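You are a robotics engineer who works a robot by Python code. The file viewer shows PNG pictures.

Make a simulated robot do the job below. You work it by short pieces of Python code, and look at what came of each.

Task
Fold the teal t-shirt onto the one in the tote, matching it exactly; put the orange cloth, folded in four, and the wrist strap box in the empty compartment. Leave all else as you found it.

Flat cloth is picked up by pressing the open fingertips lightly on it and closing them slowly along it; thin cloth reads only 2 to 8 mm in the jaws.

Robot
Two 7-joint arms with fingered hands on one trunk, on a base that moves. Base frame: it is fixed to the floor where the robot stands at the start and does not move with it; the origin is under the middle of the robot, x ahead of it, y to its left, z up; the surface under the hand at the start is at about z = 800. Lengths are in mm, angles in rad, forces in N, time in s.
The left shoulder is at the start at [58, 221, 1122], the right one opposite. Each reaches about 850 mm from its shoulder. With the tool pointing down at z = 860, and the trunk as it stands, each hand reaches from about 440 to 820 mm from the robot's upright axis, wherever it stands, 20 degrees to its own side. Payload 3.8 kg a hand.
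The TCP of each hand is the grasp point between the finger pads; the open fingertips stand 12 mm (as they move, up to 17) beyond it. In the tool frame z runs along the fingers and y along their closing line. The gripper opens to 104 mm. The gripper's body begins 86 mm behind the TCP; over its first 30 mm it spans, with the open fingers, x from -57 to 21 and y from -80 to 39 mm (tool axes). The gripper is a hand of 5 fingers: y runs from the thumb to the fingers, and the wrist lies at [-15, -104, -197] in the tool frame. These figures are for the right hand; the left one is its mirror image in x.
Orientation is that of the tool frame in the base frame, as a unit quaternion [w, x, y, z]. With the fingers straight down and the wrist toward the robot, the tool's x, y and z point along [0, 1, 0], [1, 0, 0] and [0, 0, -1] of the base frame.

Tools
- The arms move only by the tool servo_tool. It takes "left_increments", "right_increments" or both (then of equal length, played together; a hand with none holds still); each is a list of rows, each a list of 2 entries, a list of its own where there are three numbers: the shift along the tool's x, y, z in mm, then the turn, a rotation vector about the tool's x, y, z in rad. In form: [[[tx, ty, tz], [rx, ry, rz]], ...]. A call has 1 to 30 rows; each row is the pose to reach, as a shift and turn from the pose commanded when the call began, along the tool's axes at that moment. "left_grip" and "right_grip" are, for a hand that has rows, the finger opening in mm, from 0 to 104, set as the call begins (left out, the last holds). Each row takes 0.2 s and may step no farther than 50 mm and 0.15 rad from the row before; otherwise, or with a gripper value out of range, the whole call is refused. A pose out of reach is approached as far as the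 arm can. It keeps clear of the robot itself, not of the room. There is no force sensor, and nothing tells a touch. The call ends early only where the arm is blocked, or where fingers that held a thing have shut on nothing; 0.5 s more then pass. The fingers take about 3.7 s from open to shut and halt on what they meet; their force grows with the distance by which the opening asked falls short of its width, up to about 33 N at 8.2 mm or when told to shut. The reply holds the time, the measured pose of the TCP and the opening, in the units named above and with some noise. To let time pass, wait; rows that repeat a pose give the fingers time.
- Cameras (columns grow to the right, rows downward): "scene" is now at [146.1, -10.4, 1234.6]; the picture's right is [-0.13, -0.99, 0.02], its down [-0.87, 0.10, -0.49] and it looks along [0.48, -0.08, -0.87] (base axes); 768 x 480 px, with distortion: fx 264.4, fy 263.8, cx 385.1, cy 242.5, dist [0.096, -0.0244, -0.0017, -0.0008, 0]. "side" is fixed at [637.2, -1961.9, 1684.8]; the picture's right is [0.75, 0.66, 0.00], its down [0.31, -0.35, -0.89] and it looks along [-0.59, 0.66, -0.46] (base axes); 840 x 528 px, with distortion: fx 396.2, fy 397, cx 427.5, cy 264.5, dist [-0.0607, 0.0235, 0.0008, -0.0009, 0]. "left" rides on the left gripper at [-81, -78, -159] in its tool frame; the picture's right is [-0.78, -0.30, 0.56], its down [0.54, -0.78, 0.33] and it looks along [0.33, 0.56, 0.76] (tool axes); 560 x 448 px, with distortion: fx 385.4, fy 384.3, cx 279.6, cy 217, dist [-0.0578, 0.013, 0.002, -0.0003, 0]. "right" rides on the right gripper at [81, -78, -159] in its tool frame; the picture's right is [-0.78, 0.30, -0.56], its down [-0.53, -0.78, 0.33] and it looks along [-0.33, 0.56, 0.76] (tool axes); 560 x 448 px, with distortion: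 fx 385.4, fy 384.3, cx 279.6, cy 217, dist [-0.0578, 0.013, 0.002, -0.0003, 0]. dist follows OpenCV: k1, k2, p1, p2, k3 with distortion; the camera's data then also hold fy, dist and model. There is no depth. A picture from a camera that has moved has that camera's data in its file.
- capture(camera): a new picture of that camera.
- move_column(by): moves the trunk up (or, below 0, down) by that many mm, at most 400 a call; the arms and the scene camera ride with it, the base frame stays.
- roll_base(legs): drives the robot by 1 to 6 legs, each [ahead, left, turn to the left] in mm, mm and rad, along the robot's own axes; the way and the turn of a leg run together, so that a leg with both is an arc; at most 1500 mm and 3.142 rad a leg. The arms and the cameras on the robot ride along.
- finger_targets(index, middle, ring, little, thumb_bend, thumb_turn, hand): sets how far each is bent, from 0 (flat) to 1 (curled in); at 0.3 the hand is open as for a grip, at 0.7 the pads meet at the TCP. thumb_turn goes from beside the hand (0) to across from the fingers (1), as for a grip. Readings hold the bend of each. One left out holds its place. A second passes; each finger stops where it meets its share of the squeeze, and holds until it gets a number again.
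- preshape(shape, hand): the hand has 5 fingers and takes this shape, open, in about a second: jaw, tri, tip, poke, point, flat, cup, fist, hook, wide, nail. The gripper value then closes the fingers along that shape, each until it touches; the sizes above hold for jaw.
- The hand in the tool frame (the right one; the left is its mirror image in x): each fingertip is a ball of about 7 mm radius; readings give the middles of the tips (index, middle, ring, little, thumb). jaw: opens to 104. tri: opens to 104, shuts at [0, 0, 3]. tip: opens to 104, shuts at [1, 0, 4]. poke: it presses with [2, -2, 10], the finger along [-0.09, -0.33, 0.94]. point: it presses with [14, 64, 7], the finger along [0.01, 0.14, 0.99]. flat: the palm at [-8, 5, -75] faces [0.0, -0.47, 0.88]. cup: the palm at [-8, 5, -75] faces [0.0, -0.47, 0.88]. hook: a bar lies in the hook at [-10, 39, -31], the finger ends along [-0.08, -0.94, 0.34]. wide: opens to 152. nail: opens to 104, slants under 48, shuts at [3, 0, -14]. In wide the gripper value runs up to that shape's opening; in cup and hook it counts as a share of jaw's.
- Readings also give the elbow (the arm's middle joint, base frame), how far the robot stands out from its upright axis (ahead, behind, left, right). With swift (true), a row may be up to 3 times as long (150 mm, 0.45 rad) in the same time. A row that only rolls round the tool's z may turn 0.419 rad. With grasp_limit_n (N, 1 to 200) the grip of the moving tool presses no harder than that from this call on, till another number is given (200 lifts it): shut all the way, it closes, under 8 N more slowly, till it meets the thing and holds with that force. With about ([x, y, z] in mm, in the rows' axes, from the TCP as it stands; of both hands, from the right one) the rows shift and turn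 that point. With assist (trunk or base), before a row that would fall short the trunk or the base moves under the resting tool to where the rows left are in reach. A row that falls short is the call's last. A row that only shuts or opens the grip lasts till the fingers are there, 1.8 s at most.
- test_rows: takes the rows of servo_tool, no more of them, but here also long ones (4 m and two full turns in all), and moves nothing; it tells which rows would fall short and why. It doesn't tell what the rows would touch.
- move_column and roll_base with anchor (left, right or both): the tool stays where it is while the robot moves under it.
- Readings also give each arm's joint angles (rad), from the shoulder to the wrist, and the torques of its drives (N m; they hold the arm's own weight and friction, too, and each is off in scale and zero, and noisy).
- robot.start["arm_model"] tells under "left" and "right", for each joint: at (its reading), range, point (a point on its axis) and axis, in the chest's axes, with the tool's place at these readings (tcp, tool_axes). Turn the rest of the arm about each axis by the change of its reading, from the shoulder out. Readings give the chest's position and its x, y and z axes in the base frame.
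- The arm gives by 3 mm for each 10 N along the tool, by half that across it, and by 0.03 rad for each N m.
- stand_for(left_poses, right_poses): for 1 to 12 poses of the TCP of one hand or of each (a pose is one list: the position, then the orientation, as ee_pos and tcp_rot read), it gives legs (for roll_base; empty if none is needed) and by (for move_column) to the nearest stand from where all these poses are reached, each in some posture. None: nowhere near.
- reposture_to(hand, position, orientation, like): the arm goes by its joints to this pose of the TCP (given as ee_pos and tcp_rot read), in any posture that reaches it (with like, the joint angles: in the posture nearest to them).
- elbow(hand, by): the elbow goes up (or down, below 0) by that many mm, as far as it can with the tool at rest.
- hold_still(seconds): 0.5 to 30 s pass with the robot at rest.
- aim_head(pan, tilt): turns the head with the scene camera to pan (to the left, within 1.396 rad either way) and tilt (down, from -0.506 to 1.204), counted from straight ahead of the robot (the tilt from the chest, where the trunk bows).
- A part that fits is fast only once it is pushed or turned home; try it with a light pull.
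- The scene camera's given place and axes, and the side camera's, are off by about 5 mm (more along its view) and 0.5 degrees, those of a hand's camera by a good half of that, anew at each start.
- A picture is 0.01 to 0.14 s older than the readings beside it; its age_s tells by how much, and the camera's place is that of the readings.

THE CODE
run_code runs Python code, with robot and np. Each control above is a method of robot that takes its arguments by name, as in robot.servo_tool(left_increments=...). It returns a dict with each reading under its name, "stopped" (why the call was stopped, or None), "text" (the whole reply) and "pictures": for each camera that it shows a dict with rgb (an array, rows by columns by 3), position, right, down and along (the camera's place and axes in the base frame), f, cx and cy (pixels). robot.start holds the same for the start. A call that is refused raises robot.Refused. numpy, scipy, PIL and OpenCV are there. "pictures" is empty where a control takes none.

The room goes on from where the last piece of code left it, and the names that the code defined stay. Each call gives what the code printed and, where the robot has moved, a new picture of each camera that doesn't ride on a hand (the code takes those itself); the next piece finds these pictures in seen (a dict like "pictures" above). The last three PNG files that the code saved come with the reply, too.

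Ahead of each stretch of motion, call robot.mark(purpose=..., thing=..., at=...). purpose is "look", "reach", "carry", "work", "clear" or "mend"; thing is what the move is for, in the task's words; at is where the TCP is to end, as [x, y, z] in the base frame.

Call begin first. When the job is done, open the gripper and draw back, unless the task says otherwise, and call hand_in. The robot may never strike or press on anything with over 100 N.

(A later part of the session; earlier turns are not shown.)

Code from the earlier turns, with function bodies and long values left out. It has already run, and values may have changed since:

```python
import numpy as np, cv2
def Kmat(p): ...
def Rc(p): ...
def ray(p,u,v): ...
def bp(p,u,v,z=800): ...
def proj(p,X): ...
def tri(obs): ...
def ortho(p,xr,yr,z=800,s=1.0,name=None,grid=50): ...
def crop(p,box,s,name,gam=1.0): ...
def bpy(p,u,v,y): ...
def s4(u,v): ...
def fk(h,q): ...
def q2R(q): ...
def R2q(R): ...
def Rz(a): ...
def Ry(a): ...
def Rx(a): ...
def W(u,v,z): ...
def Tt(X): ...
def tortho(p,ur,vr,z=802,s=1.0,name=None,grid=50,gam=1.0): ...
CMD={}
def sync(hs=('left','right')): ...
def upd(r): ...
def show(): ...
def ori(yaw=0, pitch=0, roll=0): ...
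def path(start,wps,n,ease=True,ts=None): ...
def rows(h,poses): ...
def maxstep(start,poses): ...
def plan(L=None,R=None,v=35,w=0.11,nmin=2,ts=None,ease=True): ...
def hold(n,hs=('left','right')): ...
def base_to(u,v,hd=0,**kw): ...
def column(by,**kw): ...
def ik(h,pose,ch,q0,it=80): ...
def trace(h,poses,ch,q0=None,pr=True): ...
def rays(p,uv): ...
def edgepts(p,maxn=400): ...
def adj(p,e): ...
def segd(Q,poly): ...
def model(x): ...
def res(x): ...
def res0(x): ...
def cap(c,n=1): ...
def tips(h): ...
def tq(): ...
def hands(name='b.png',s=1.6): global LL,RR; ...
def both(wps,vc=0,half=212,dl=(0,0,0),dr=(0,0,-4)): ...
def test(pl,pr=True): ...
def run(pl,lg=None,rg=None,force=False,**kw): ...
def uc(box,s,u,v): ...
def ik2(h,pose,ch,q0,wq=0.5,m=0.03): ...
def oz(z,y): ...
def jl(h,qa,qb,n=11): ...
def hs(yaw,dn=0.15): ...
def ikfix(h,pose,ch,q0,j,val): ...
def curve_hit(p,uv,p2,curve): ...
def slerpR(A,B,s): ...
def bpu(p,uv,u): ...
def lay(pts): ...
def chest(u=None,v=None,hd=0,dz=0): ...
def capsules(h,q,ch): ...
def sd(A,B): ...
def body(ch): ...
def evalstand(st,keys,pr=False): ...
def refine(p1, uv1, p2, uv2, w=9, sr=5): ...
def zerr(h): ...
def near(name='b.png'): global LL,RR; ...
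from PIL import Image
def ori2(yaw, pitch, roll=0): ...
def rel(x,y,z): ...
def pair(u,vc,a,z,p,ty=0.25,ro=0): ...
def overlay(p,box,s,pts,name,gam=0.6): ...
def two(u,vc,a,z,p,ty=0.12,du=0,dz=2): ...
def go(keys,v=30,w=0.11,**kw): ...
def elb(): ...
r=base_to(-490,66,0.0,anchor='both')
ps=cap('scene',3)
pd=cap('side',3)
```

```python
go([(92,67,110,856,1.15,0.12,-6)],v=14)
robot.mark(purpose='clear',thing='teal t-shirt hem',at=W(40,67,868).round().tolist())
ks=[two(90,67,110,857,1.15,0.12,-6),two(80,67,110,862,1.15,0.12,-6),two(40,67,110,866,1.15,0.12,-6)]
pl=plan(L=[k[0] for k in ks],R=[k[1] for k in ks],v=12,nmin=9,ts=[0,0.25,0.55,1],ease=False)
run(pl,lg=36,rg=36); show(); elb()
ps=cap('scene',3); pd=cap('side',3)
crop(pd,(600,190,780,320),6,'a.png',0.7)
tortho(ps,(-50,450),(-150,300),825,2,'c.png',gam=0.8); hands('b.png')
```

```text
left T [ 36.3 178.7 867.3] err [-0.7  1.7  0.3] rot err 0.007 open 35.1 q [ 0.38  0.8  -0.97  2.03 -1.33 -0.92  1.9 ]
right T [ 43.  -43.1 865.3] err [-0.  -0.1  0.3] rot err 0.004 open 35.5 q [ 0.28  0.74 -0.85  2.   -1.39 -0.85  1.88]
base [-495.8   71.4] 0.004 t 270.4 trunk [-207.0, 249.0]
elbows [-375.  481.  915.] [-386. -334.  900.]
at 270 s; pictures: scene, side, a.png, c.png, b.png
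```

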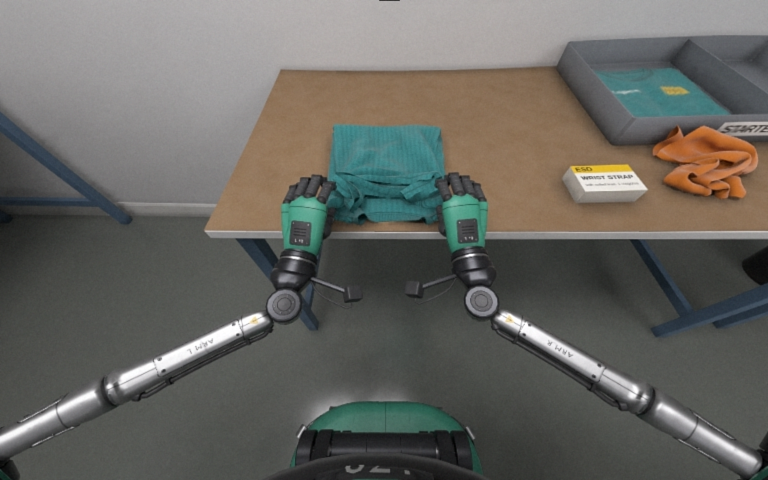

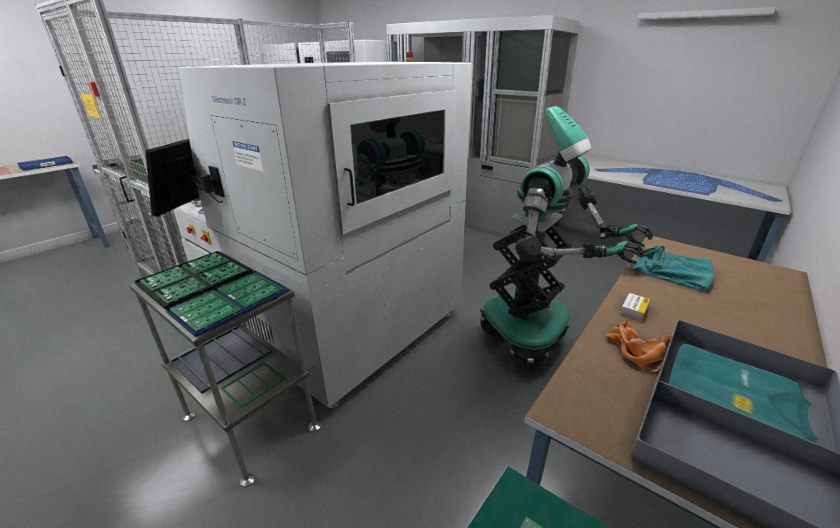

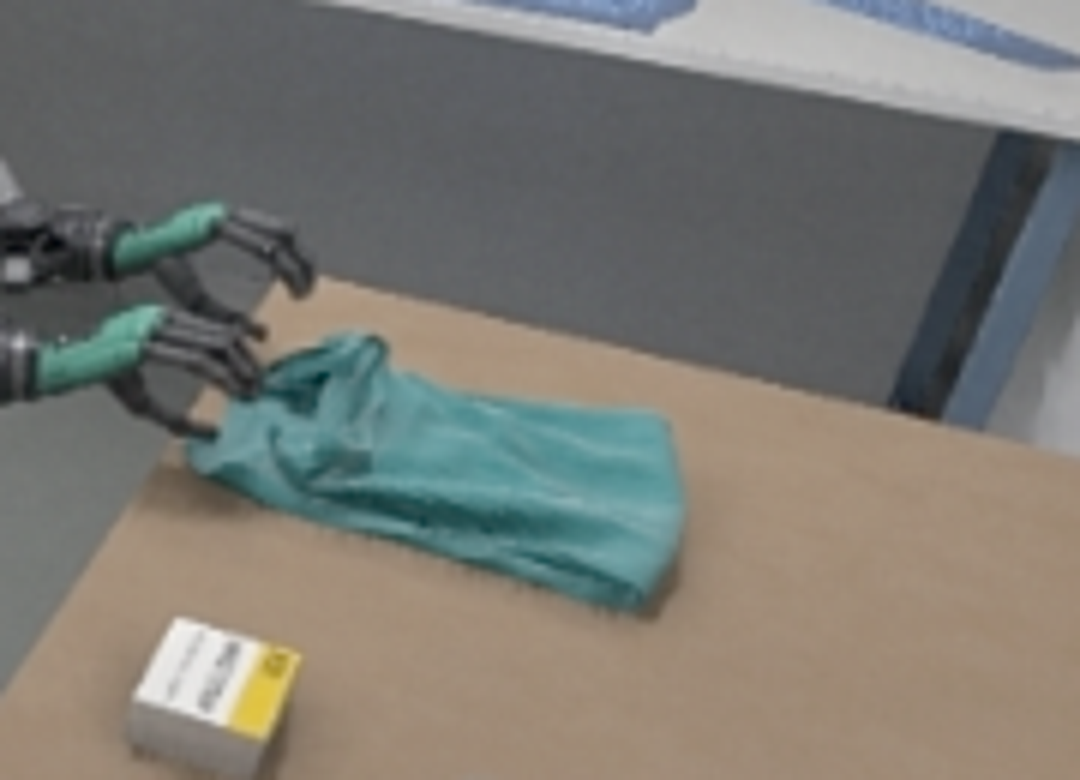

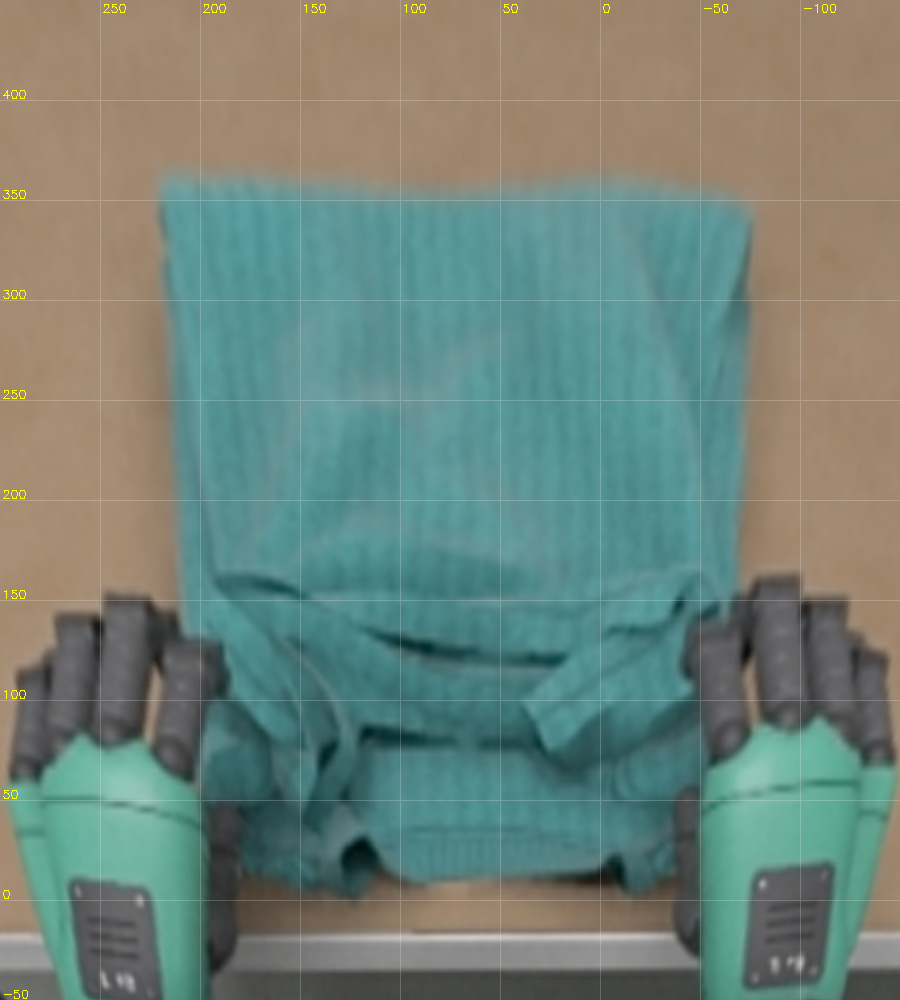

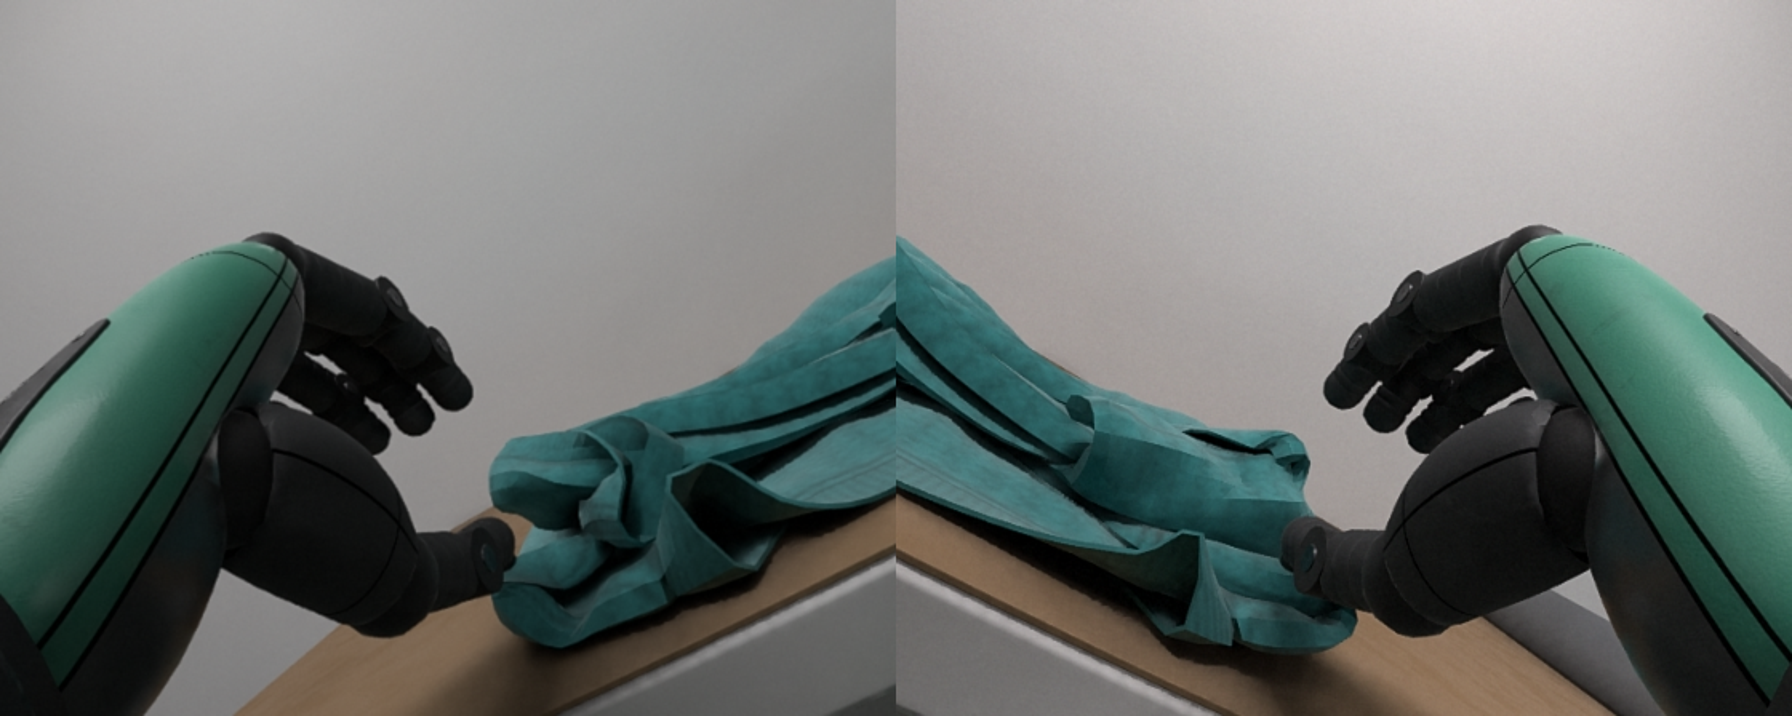

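```python
ps=cap('scene',10); pd=cap('side',10)
crop(ps,(320,150,460,235),10,'a.png',0.7)
crop(pd,(625,235,690,290),16,'b.png',0.7)
a=LL['rgb'][140:420,280:560];b=RR['rgb'][140:420,0:280]
Image.fromarray((255*(np.hstack([a,b])/255.)**0.7).astype(np.uint8)).resize((1680,840),Image.BICUBIC).save('c.png')
```

```text
at 270 s; pictures: a.png, b.png, c.png
```

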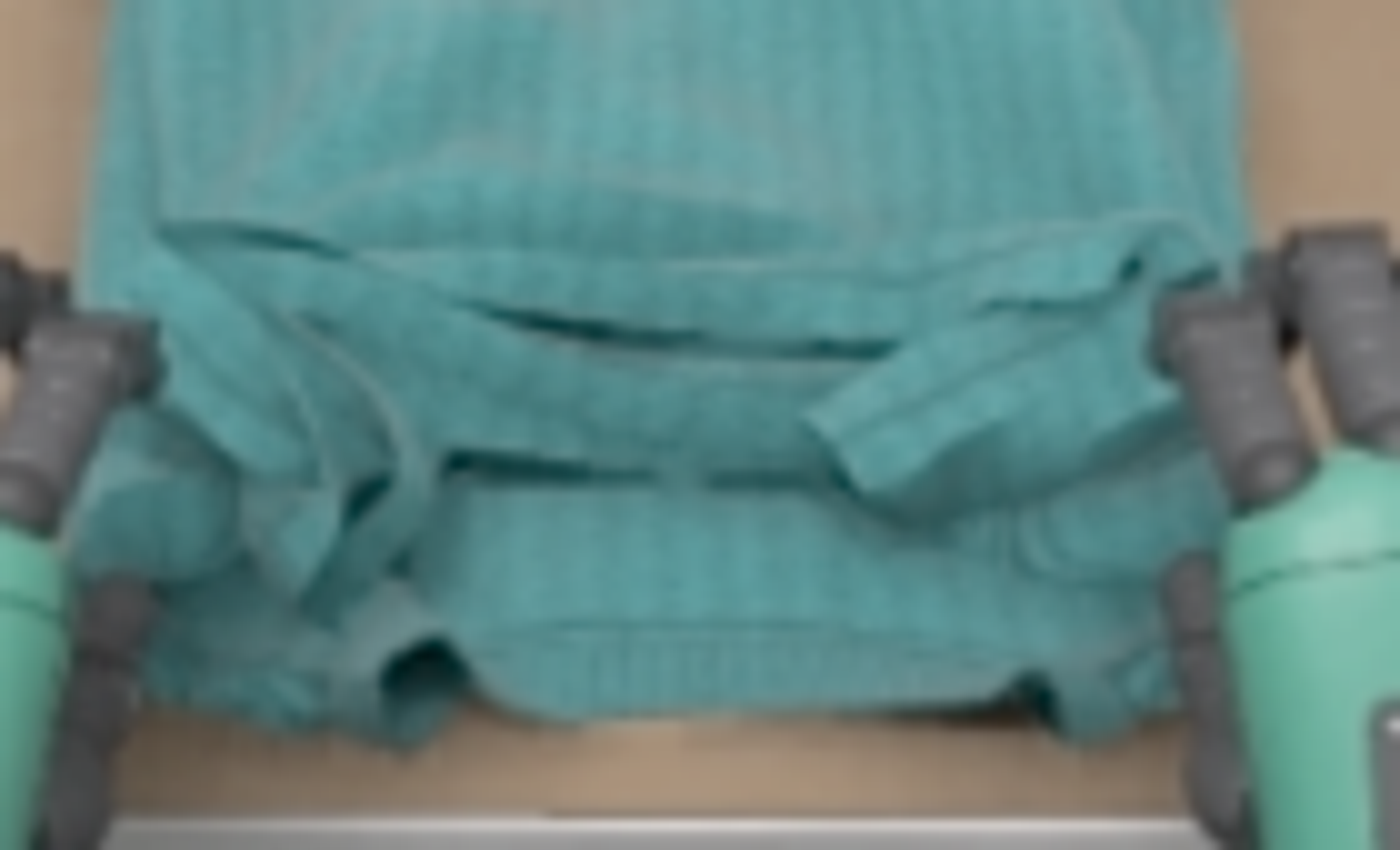

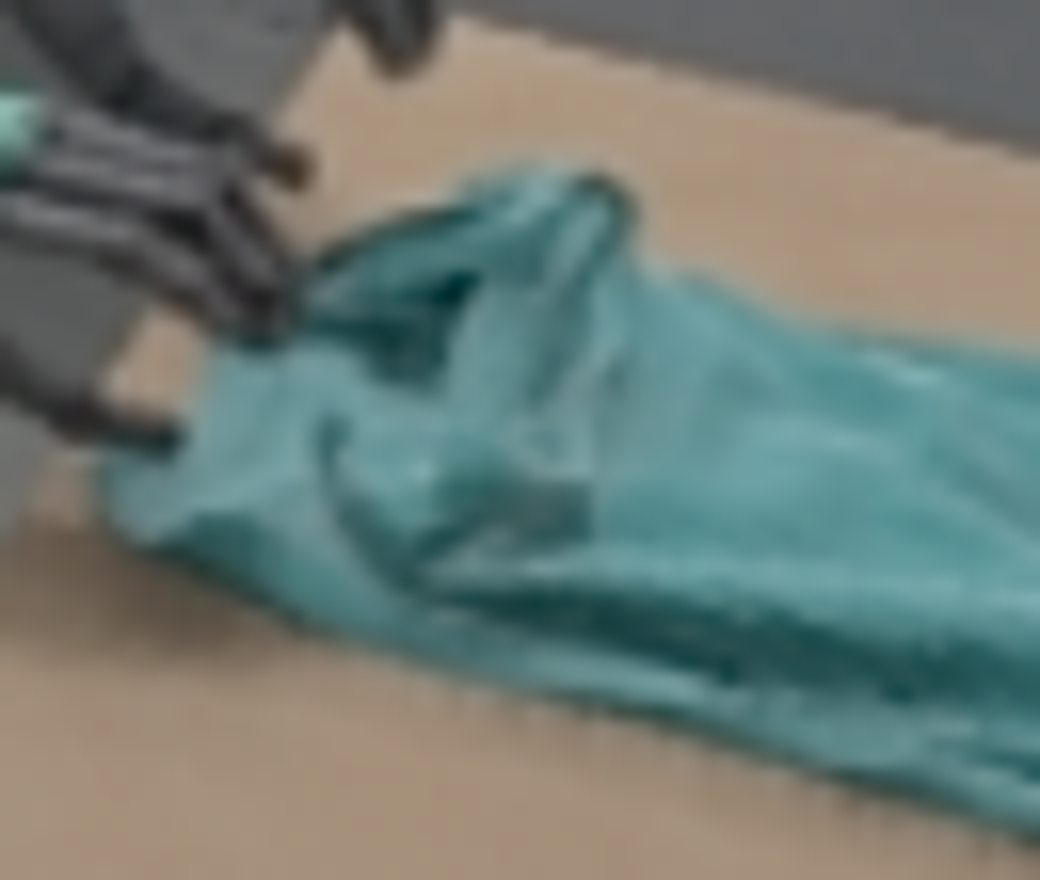

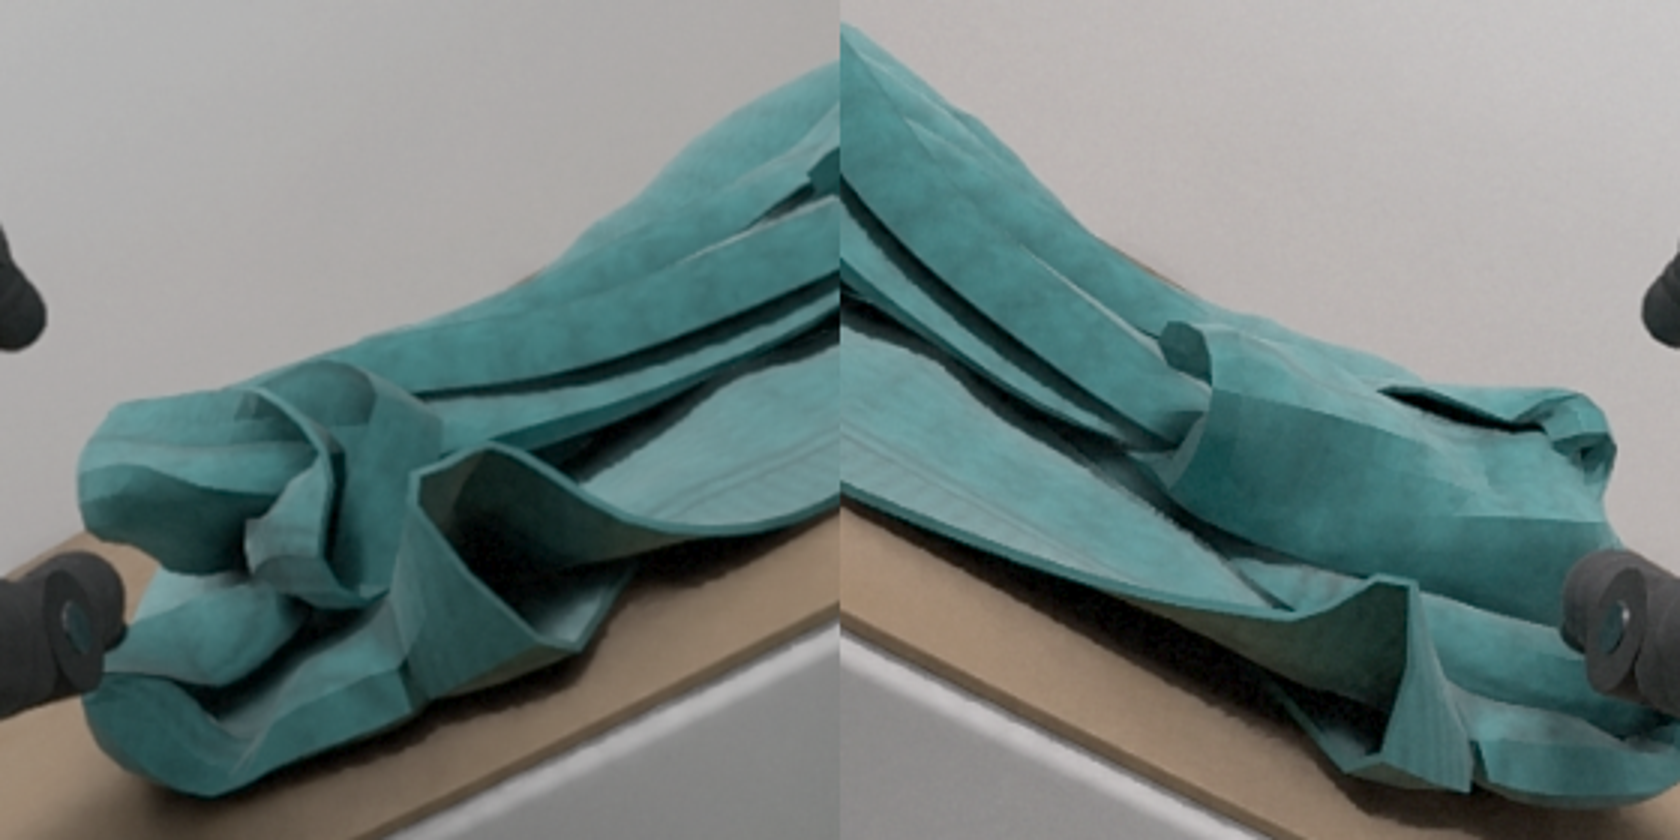

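```python
S_=lambda x,y:(ps,)+uc((320,150),10,x,y)
R_=lambda x,y:(RR,)+uc((0,140),3,x-840,y)
L_=lambda x,y:(LL,)+uc((280,140),3,x,y)
D_=lambda x,y:(pd,)+uc((625,235),16,x,y)
for n,o in [('right corner top',[S_(1165,222),R_(1590,390)]),('right flap inner',[S_(808,415),R_(1165,335)]),('left corner top',[S_(160,228),L_(110,405)]),('left corner side',[S_(200,225),D_(625,200)]),('right flap low',[S_(865,495),R_(1165,490)]),('left flap tip',[S_(310,610),L_(340,600)]),('l collar top',[S_(440,640),L_(490,447)]),('r collar top',[S_(1030,675),R_(1400,585)]),('r collar tip',[S_(1085,745),R_(1470,790)]),('l collar tip',[S_(410,750),L_(580,652)])]:
    X,res_=tri(o); print(n,Tt(X).round(),np.round(res_,1))
tortho(pd,(-20,450),(-150,300),835,2,'a.png',gam=0.7)
```

```text
right corner top [109. -40. 870.] [3.2 3.2]
right flap inner [ 85.  37. 839.] [1.4 1.4]
left corner top [114. 180. 864.] [0.1 0.1]
left corner side [118. 173. 864.] [1.8 1.8]
right flap low [ 84.  23. 815.] [1.9 1.9]
left flap tip [ 46. 148. 818.] [0.7 0.7]
l collar top [ 26. 117. 831.] [0.2 0.2]
r collar top [ 15.  -9. 832.] [3.1 3.1]
r collar tip [  7. -25. 817.] [6.5 6.5]
l collar tip [ 17. 123. 804.] [1.9 1.9]
at 270 s; pictures: a.png
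```

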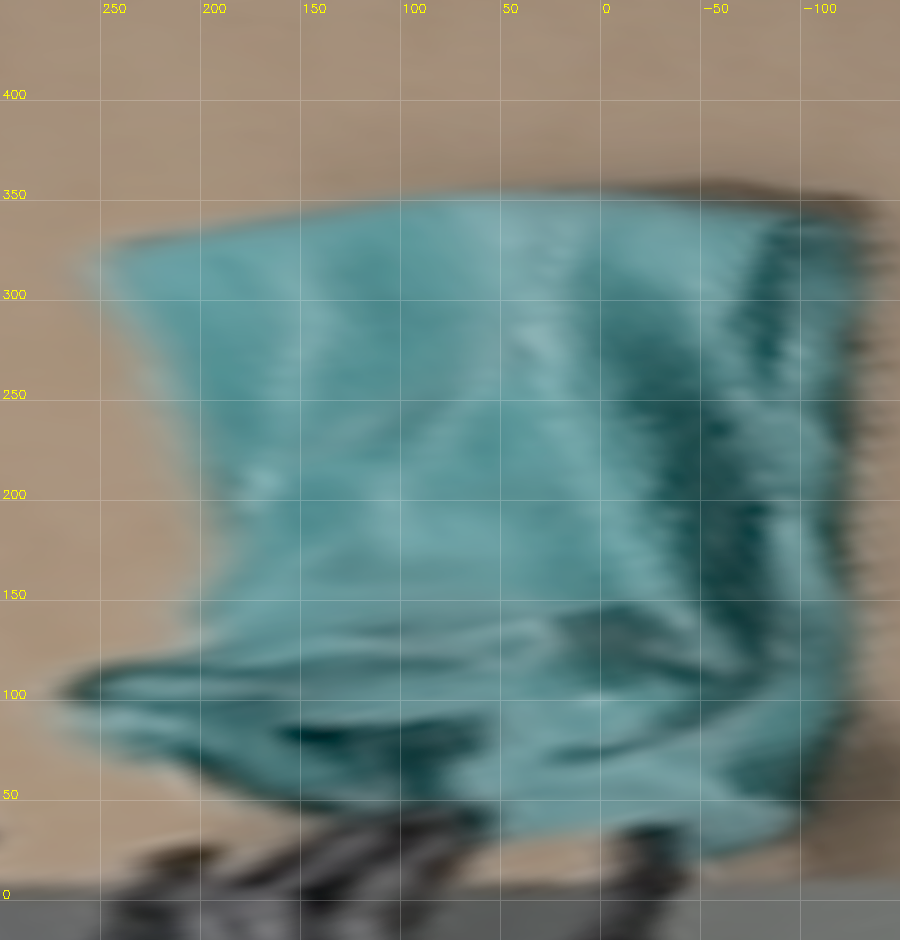

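```python
robot.mark(purpose='work',thing='teal t-shirt hem (smooth flat)',at=W(155,71,827).round().tolist())
ks=[two(42,68,108,905,0.95,0.15),two(110,70,102,925,0.35,0.22),two(160,71,99,880,0.02,0.25),two(158,71,99,840,0.0,0.25)]
run(plan(L=[k[0] for k in ks],R=[k[1] for k in ks],v=28),lg=8,rg=8)
go([(157,71,99,827,0.0,0.25)],v=6); show(); elb()
hands('b.png')
```

```text
left T [156.5 171.4 828.7] err [-0.5  1.4  0.7] rot err 0.001 open 8.1 q [ 1.16  0.5  -1.01  1.4   0.73 -1.14  0.52]
right T [156.8 -28.  826.2] err [-0.2 -0.   0.2] rot err 0.006 open 8.9 q [ 1.09  0.46 -0.91  1.41  0.65 -1.18  0.48]
base [-495.7   71.3] 0.004 t 275.5 trunk [-207.0, 249.0]
elbows [-204.  408.  995.] [-205. -260.  978.]
at 276 s; pictures: scene, side, b.png
```

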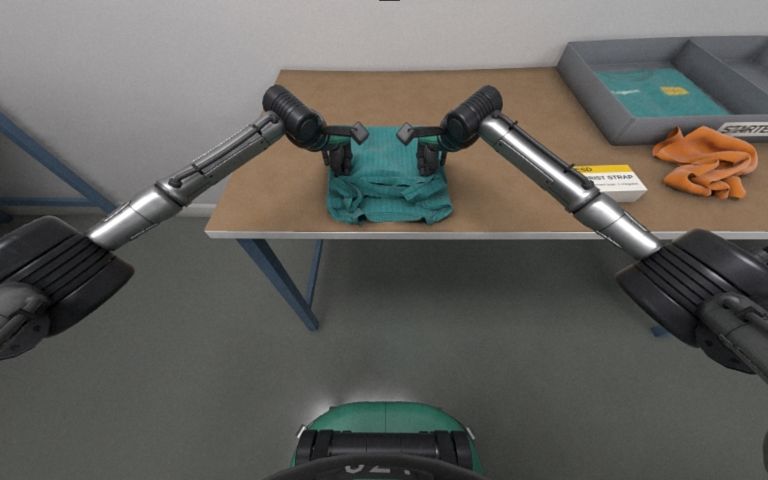

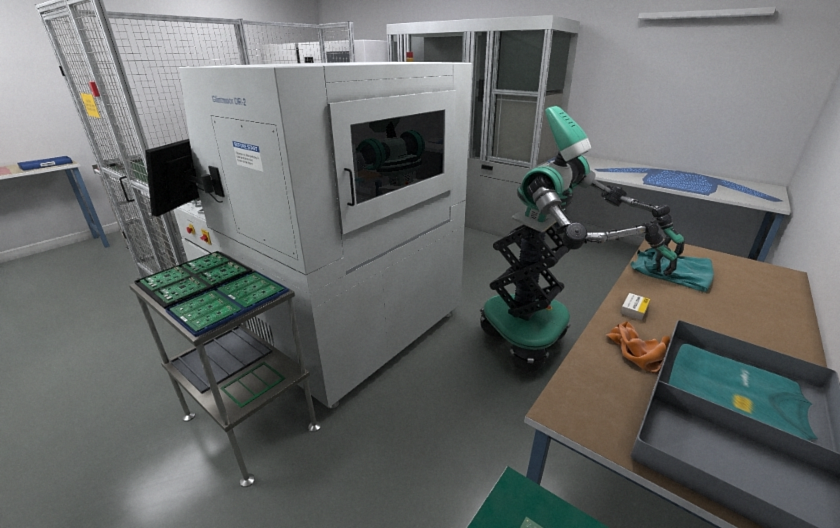

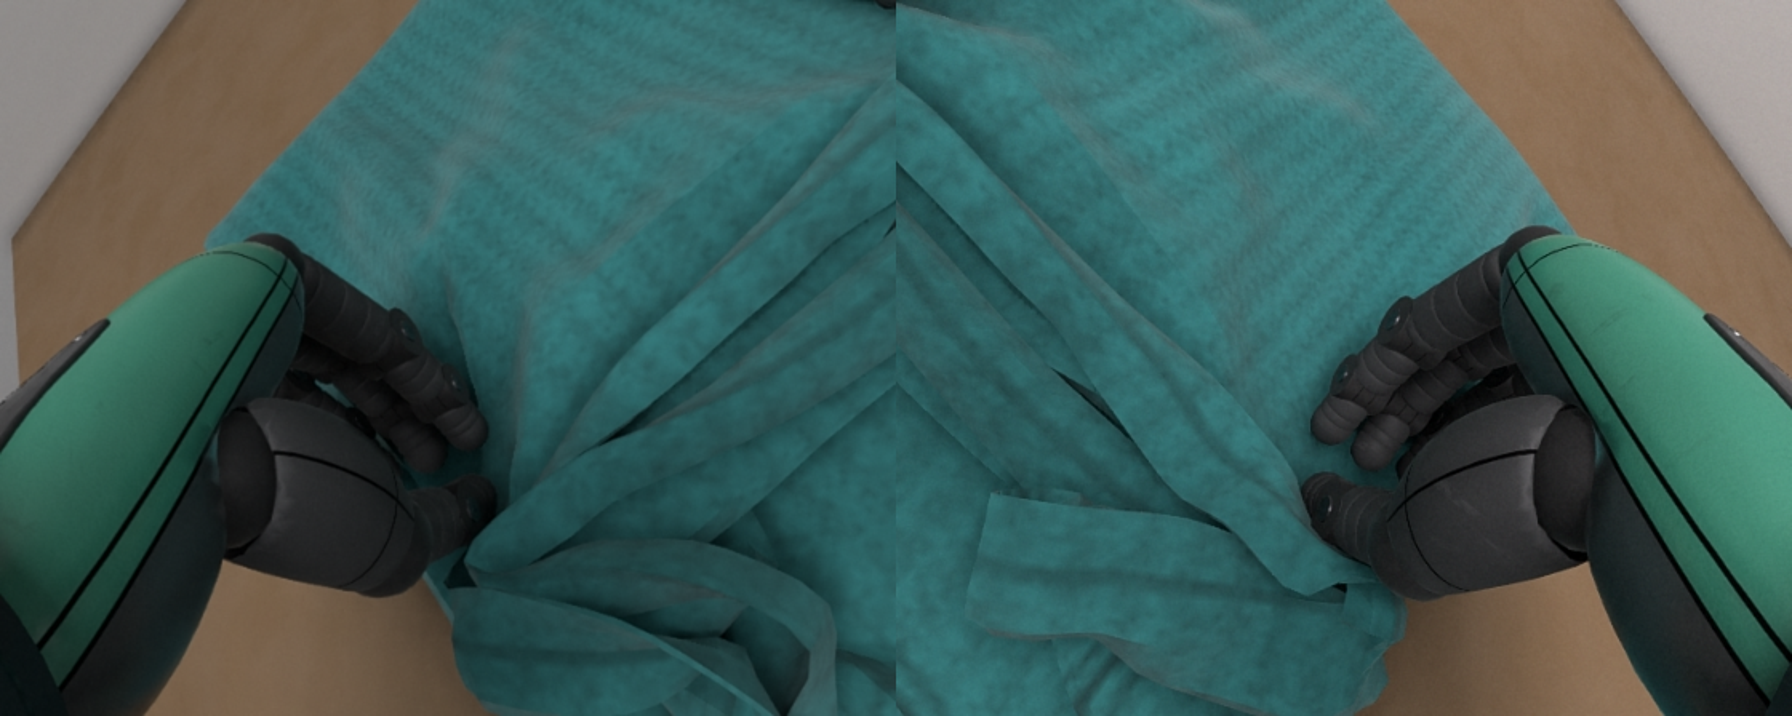

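```python
go([(157,71,99,822.5,0.0,0.25)],v=3); print(zerr('left'),zerr('right'))
def along(h,d,n,dz=0):
    p,R=CMD[h]; return [(p+(R@np.array(d,float)+np.array([0,0,dz]))*(i+1)/n,R) for i in range(n)]
pl={h:along(h,[0,-48,0],17) for h in('left','right')}
run(pl,lg=104,rg=104); show(); print(tips('left'),tips('right'))
ps=cap('scene',6); pd=cap('side',6)
crop(ps,(320,110,460,235),8,'a.png',0.7)
hands('b.png')
```

```text
3.0 1.6000000000000227
left T [109.8 184.  824.5] err [-0.7  2.1  1. ] rot err 0.003 open 94.0 q [ 1.07  0.63 -1.    1.64  0.7  -1.18  0.6 ]
right T [111.2 -39.5 822.2] err [0.7 0.4 0.7] rot err 0.011 open 90.7 q [ 1.    0.59 -0.91  1.65  0.64 -1.21  0.58]
base [-495.8   71.4] 0.004 t 280.2 trunk [-207.0, 249.0]
[[164.8 163.8 821.9]
 [168.9 180.8 820.6]
 [173.6 196.3 824.8]
 [173.2 212.5 842.2]
 [ 53.  197.1 823.1]] [[160.8 -20.3 818.4]
 [171.1 -35.5 818.9]
 [175.  -50.  823.2]
 [176.9 -67.7 841.8]
 [ 57.5 -52.  820. ]]
at 282 s; pictures: scene, side, a.png, b.png
```

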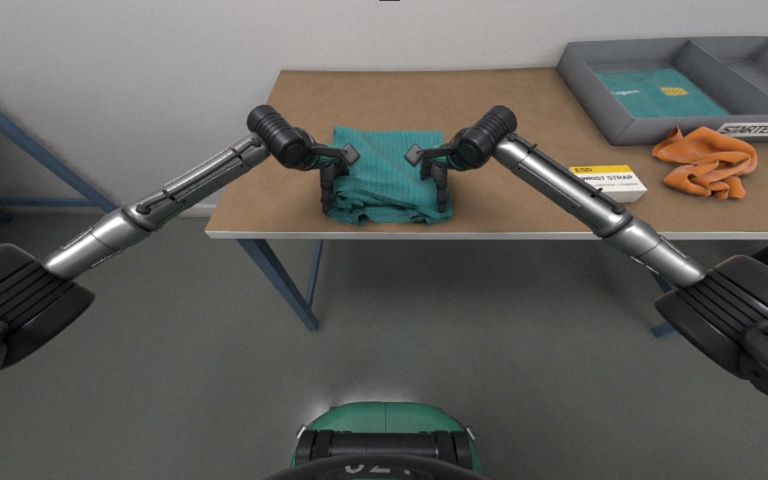

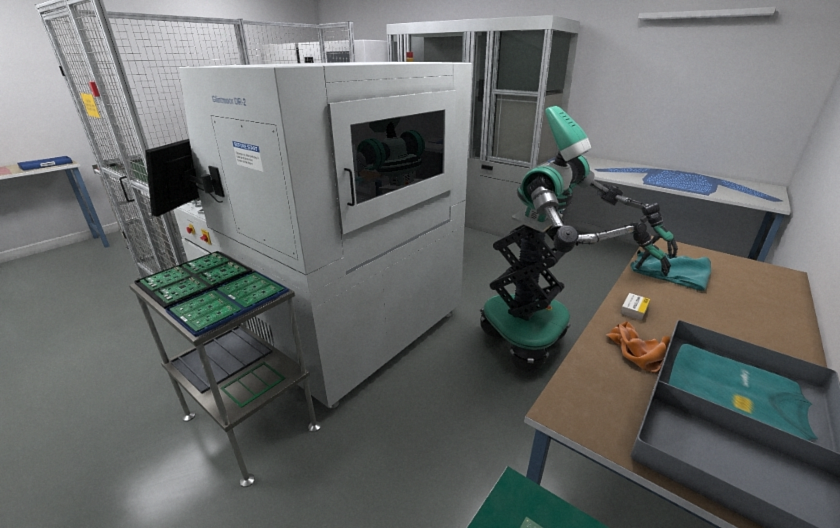

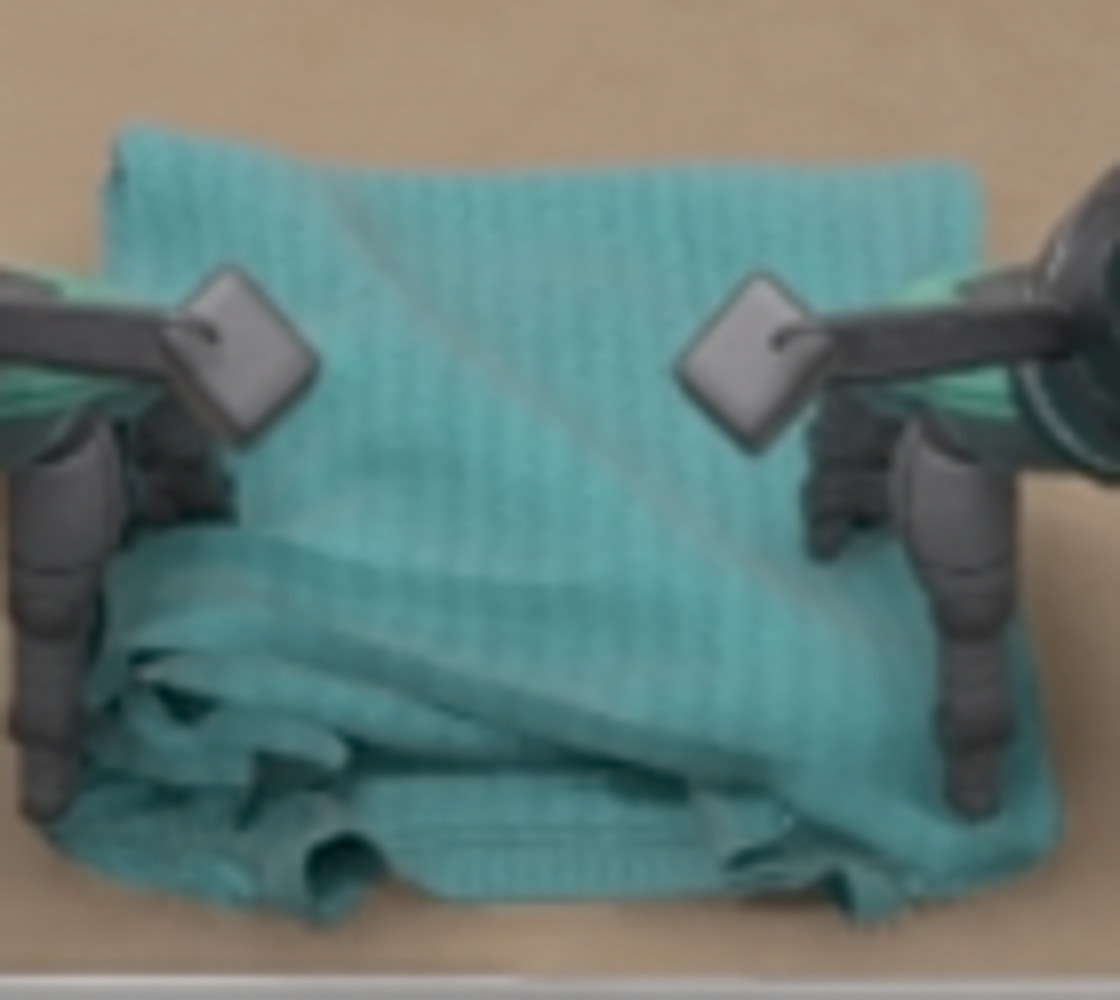

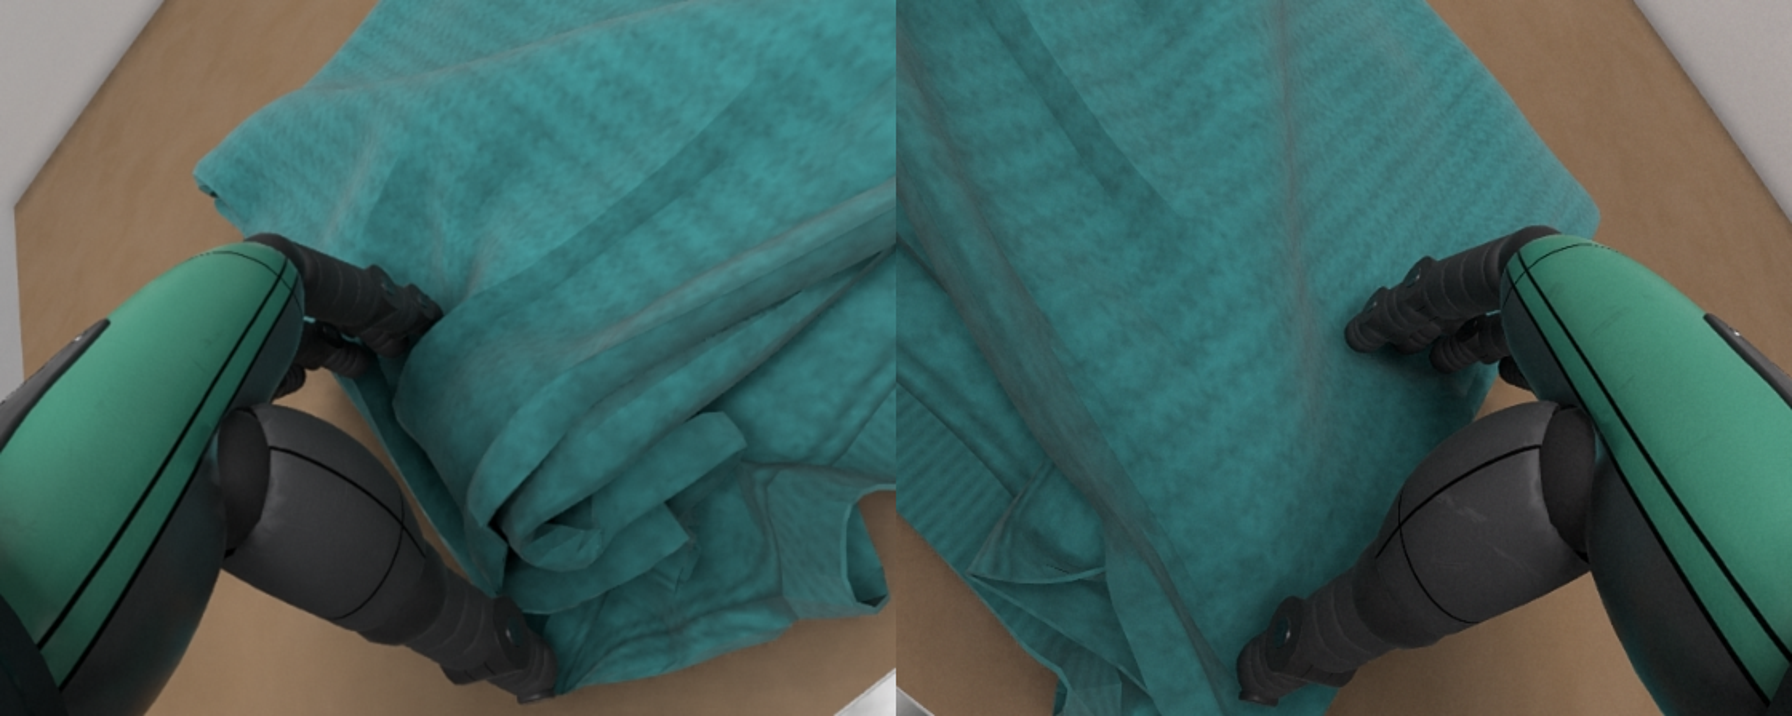

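```python
tortho(pd,(-20,450),(-150,300),825,2,'a.png',gam=0.7)
tortho(ps,(-50,450),(-150,300),825,2,'b.png',gam=0.8)
tortho(LL,(-20,400),(-100,280),825,2.2,'c.png',gam=0.7)
```

```text
at 282 s; pictures: a.png, b.png, c.png
```

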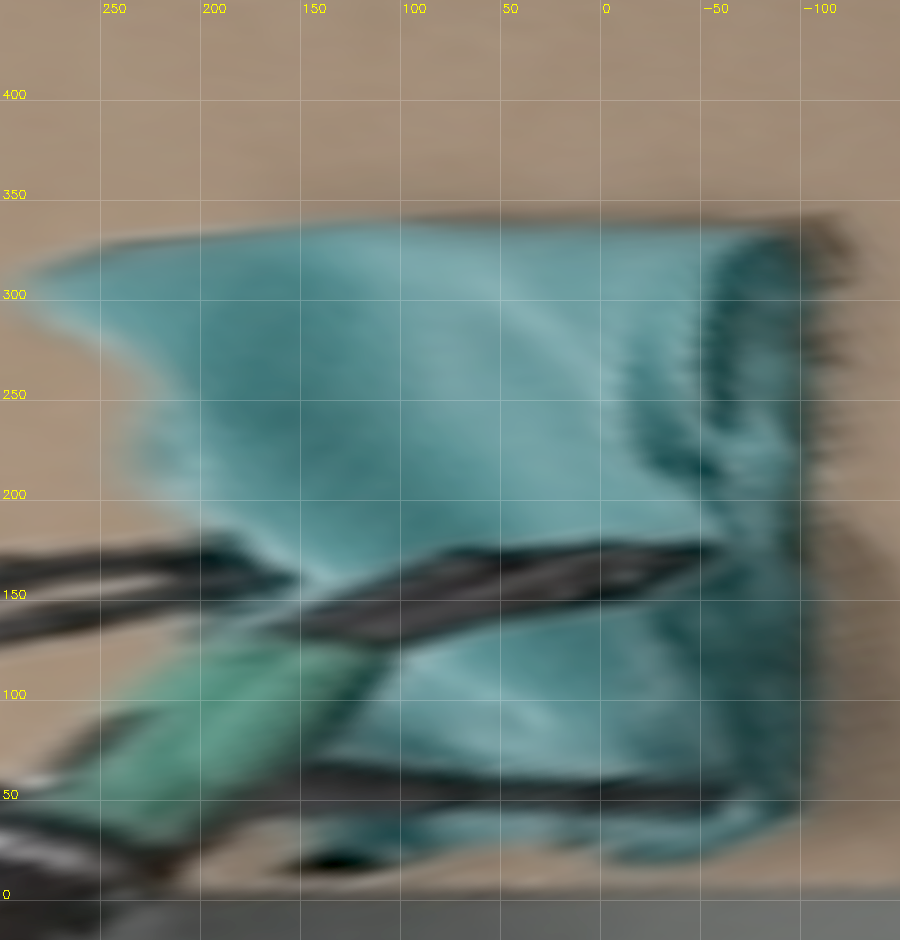

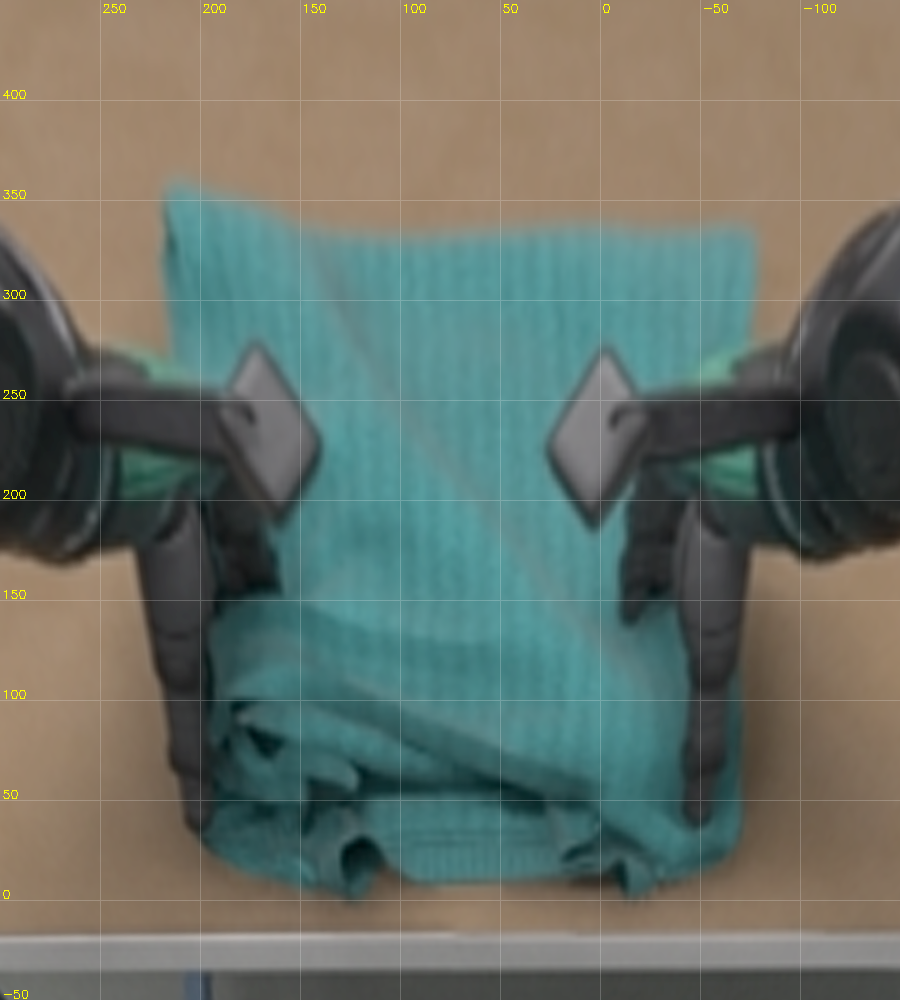

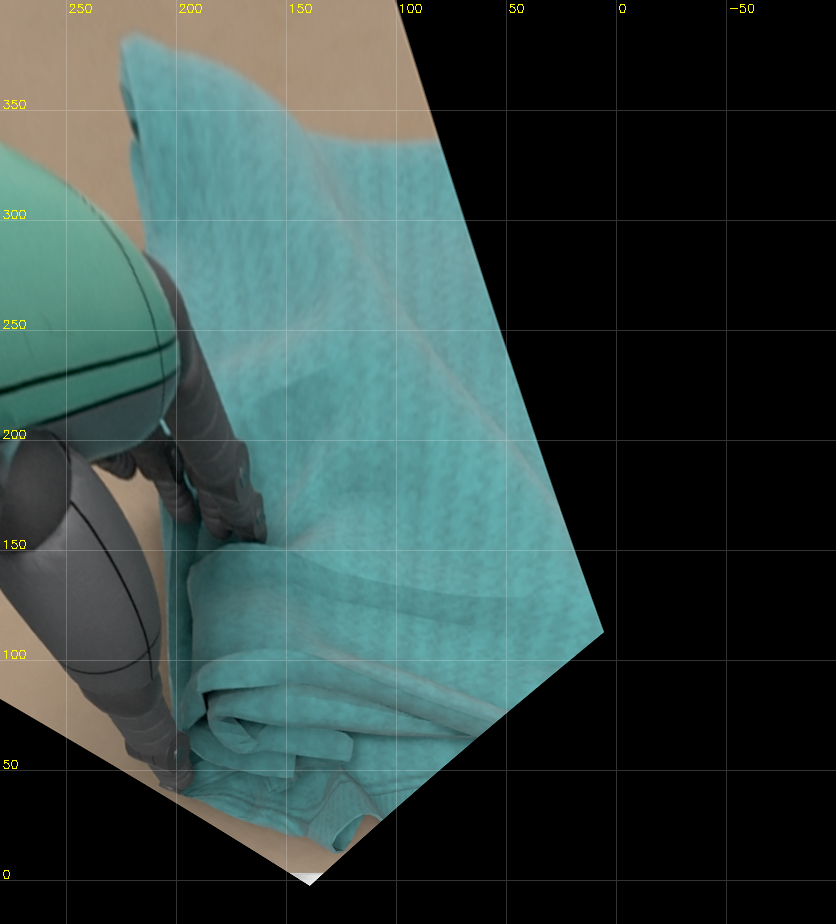

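```python
robot.mark(purpose='mend',thing='teal t-shirt hem (left corner)',at=W(125,162,823).round().tolist())
Rl=ori2(-0.05,-0.025)
pl=plan(L=[(W(116,182,870),ori2(-0.22,0)),(W(140,170,885),ori2(-0.12,0)),(W(172,159,865),Rl),(W(170,159,835),Rl)],v=16,nmin=15)
print(len(pl['left'])); run(pl,lg=14)
pR=(CMD['right'][0]+[0,0,-2],CMD['right'][1])
run(plan(L=[(W(169,159,822),Rl)],R=[pR],v=6)); print(zerr('left'),zerr('right')); show(); near('a.png')
```

```text
15
4.0 2.5
left T [168.9 160.4 826. ] err [-0.1  1.4  4. ] rot err 0.007 open 14.1 q [ 1.19  0.4  -1.02  1.31  0.6  -1.22  0.72]
right T [110.7 -39.2 822. ] err [0.2 0.7 2.5] rot err 0.014 open 101.0 q [ 0.99  0.59 -0.91  1.65  0.63 -1.21  0.58]
base [-495.7   71.3] 0.004 t 286.4 trunk [-207.0, 249.0]
at 286 s; pictures: scene, side, a.png
```

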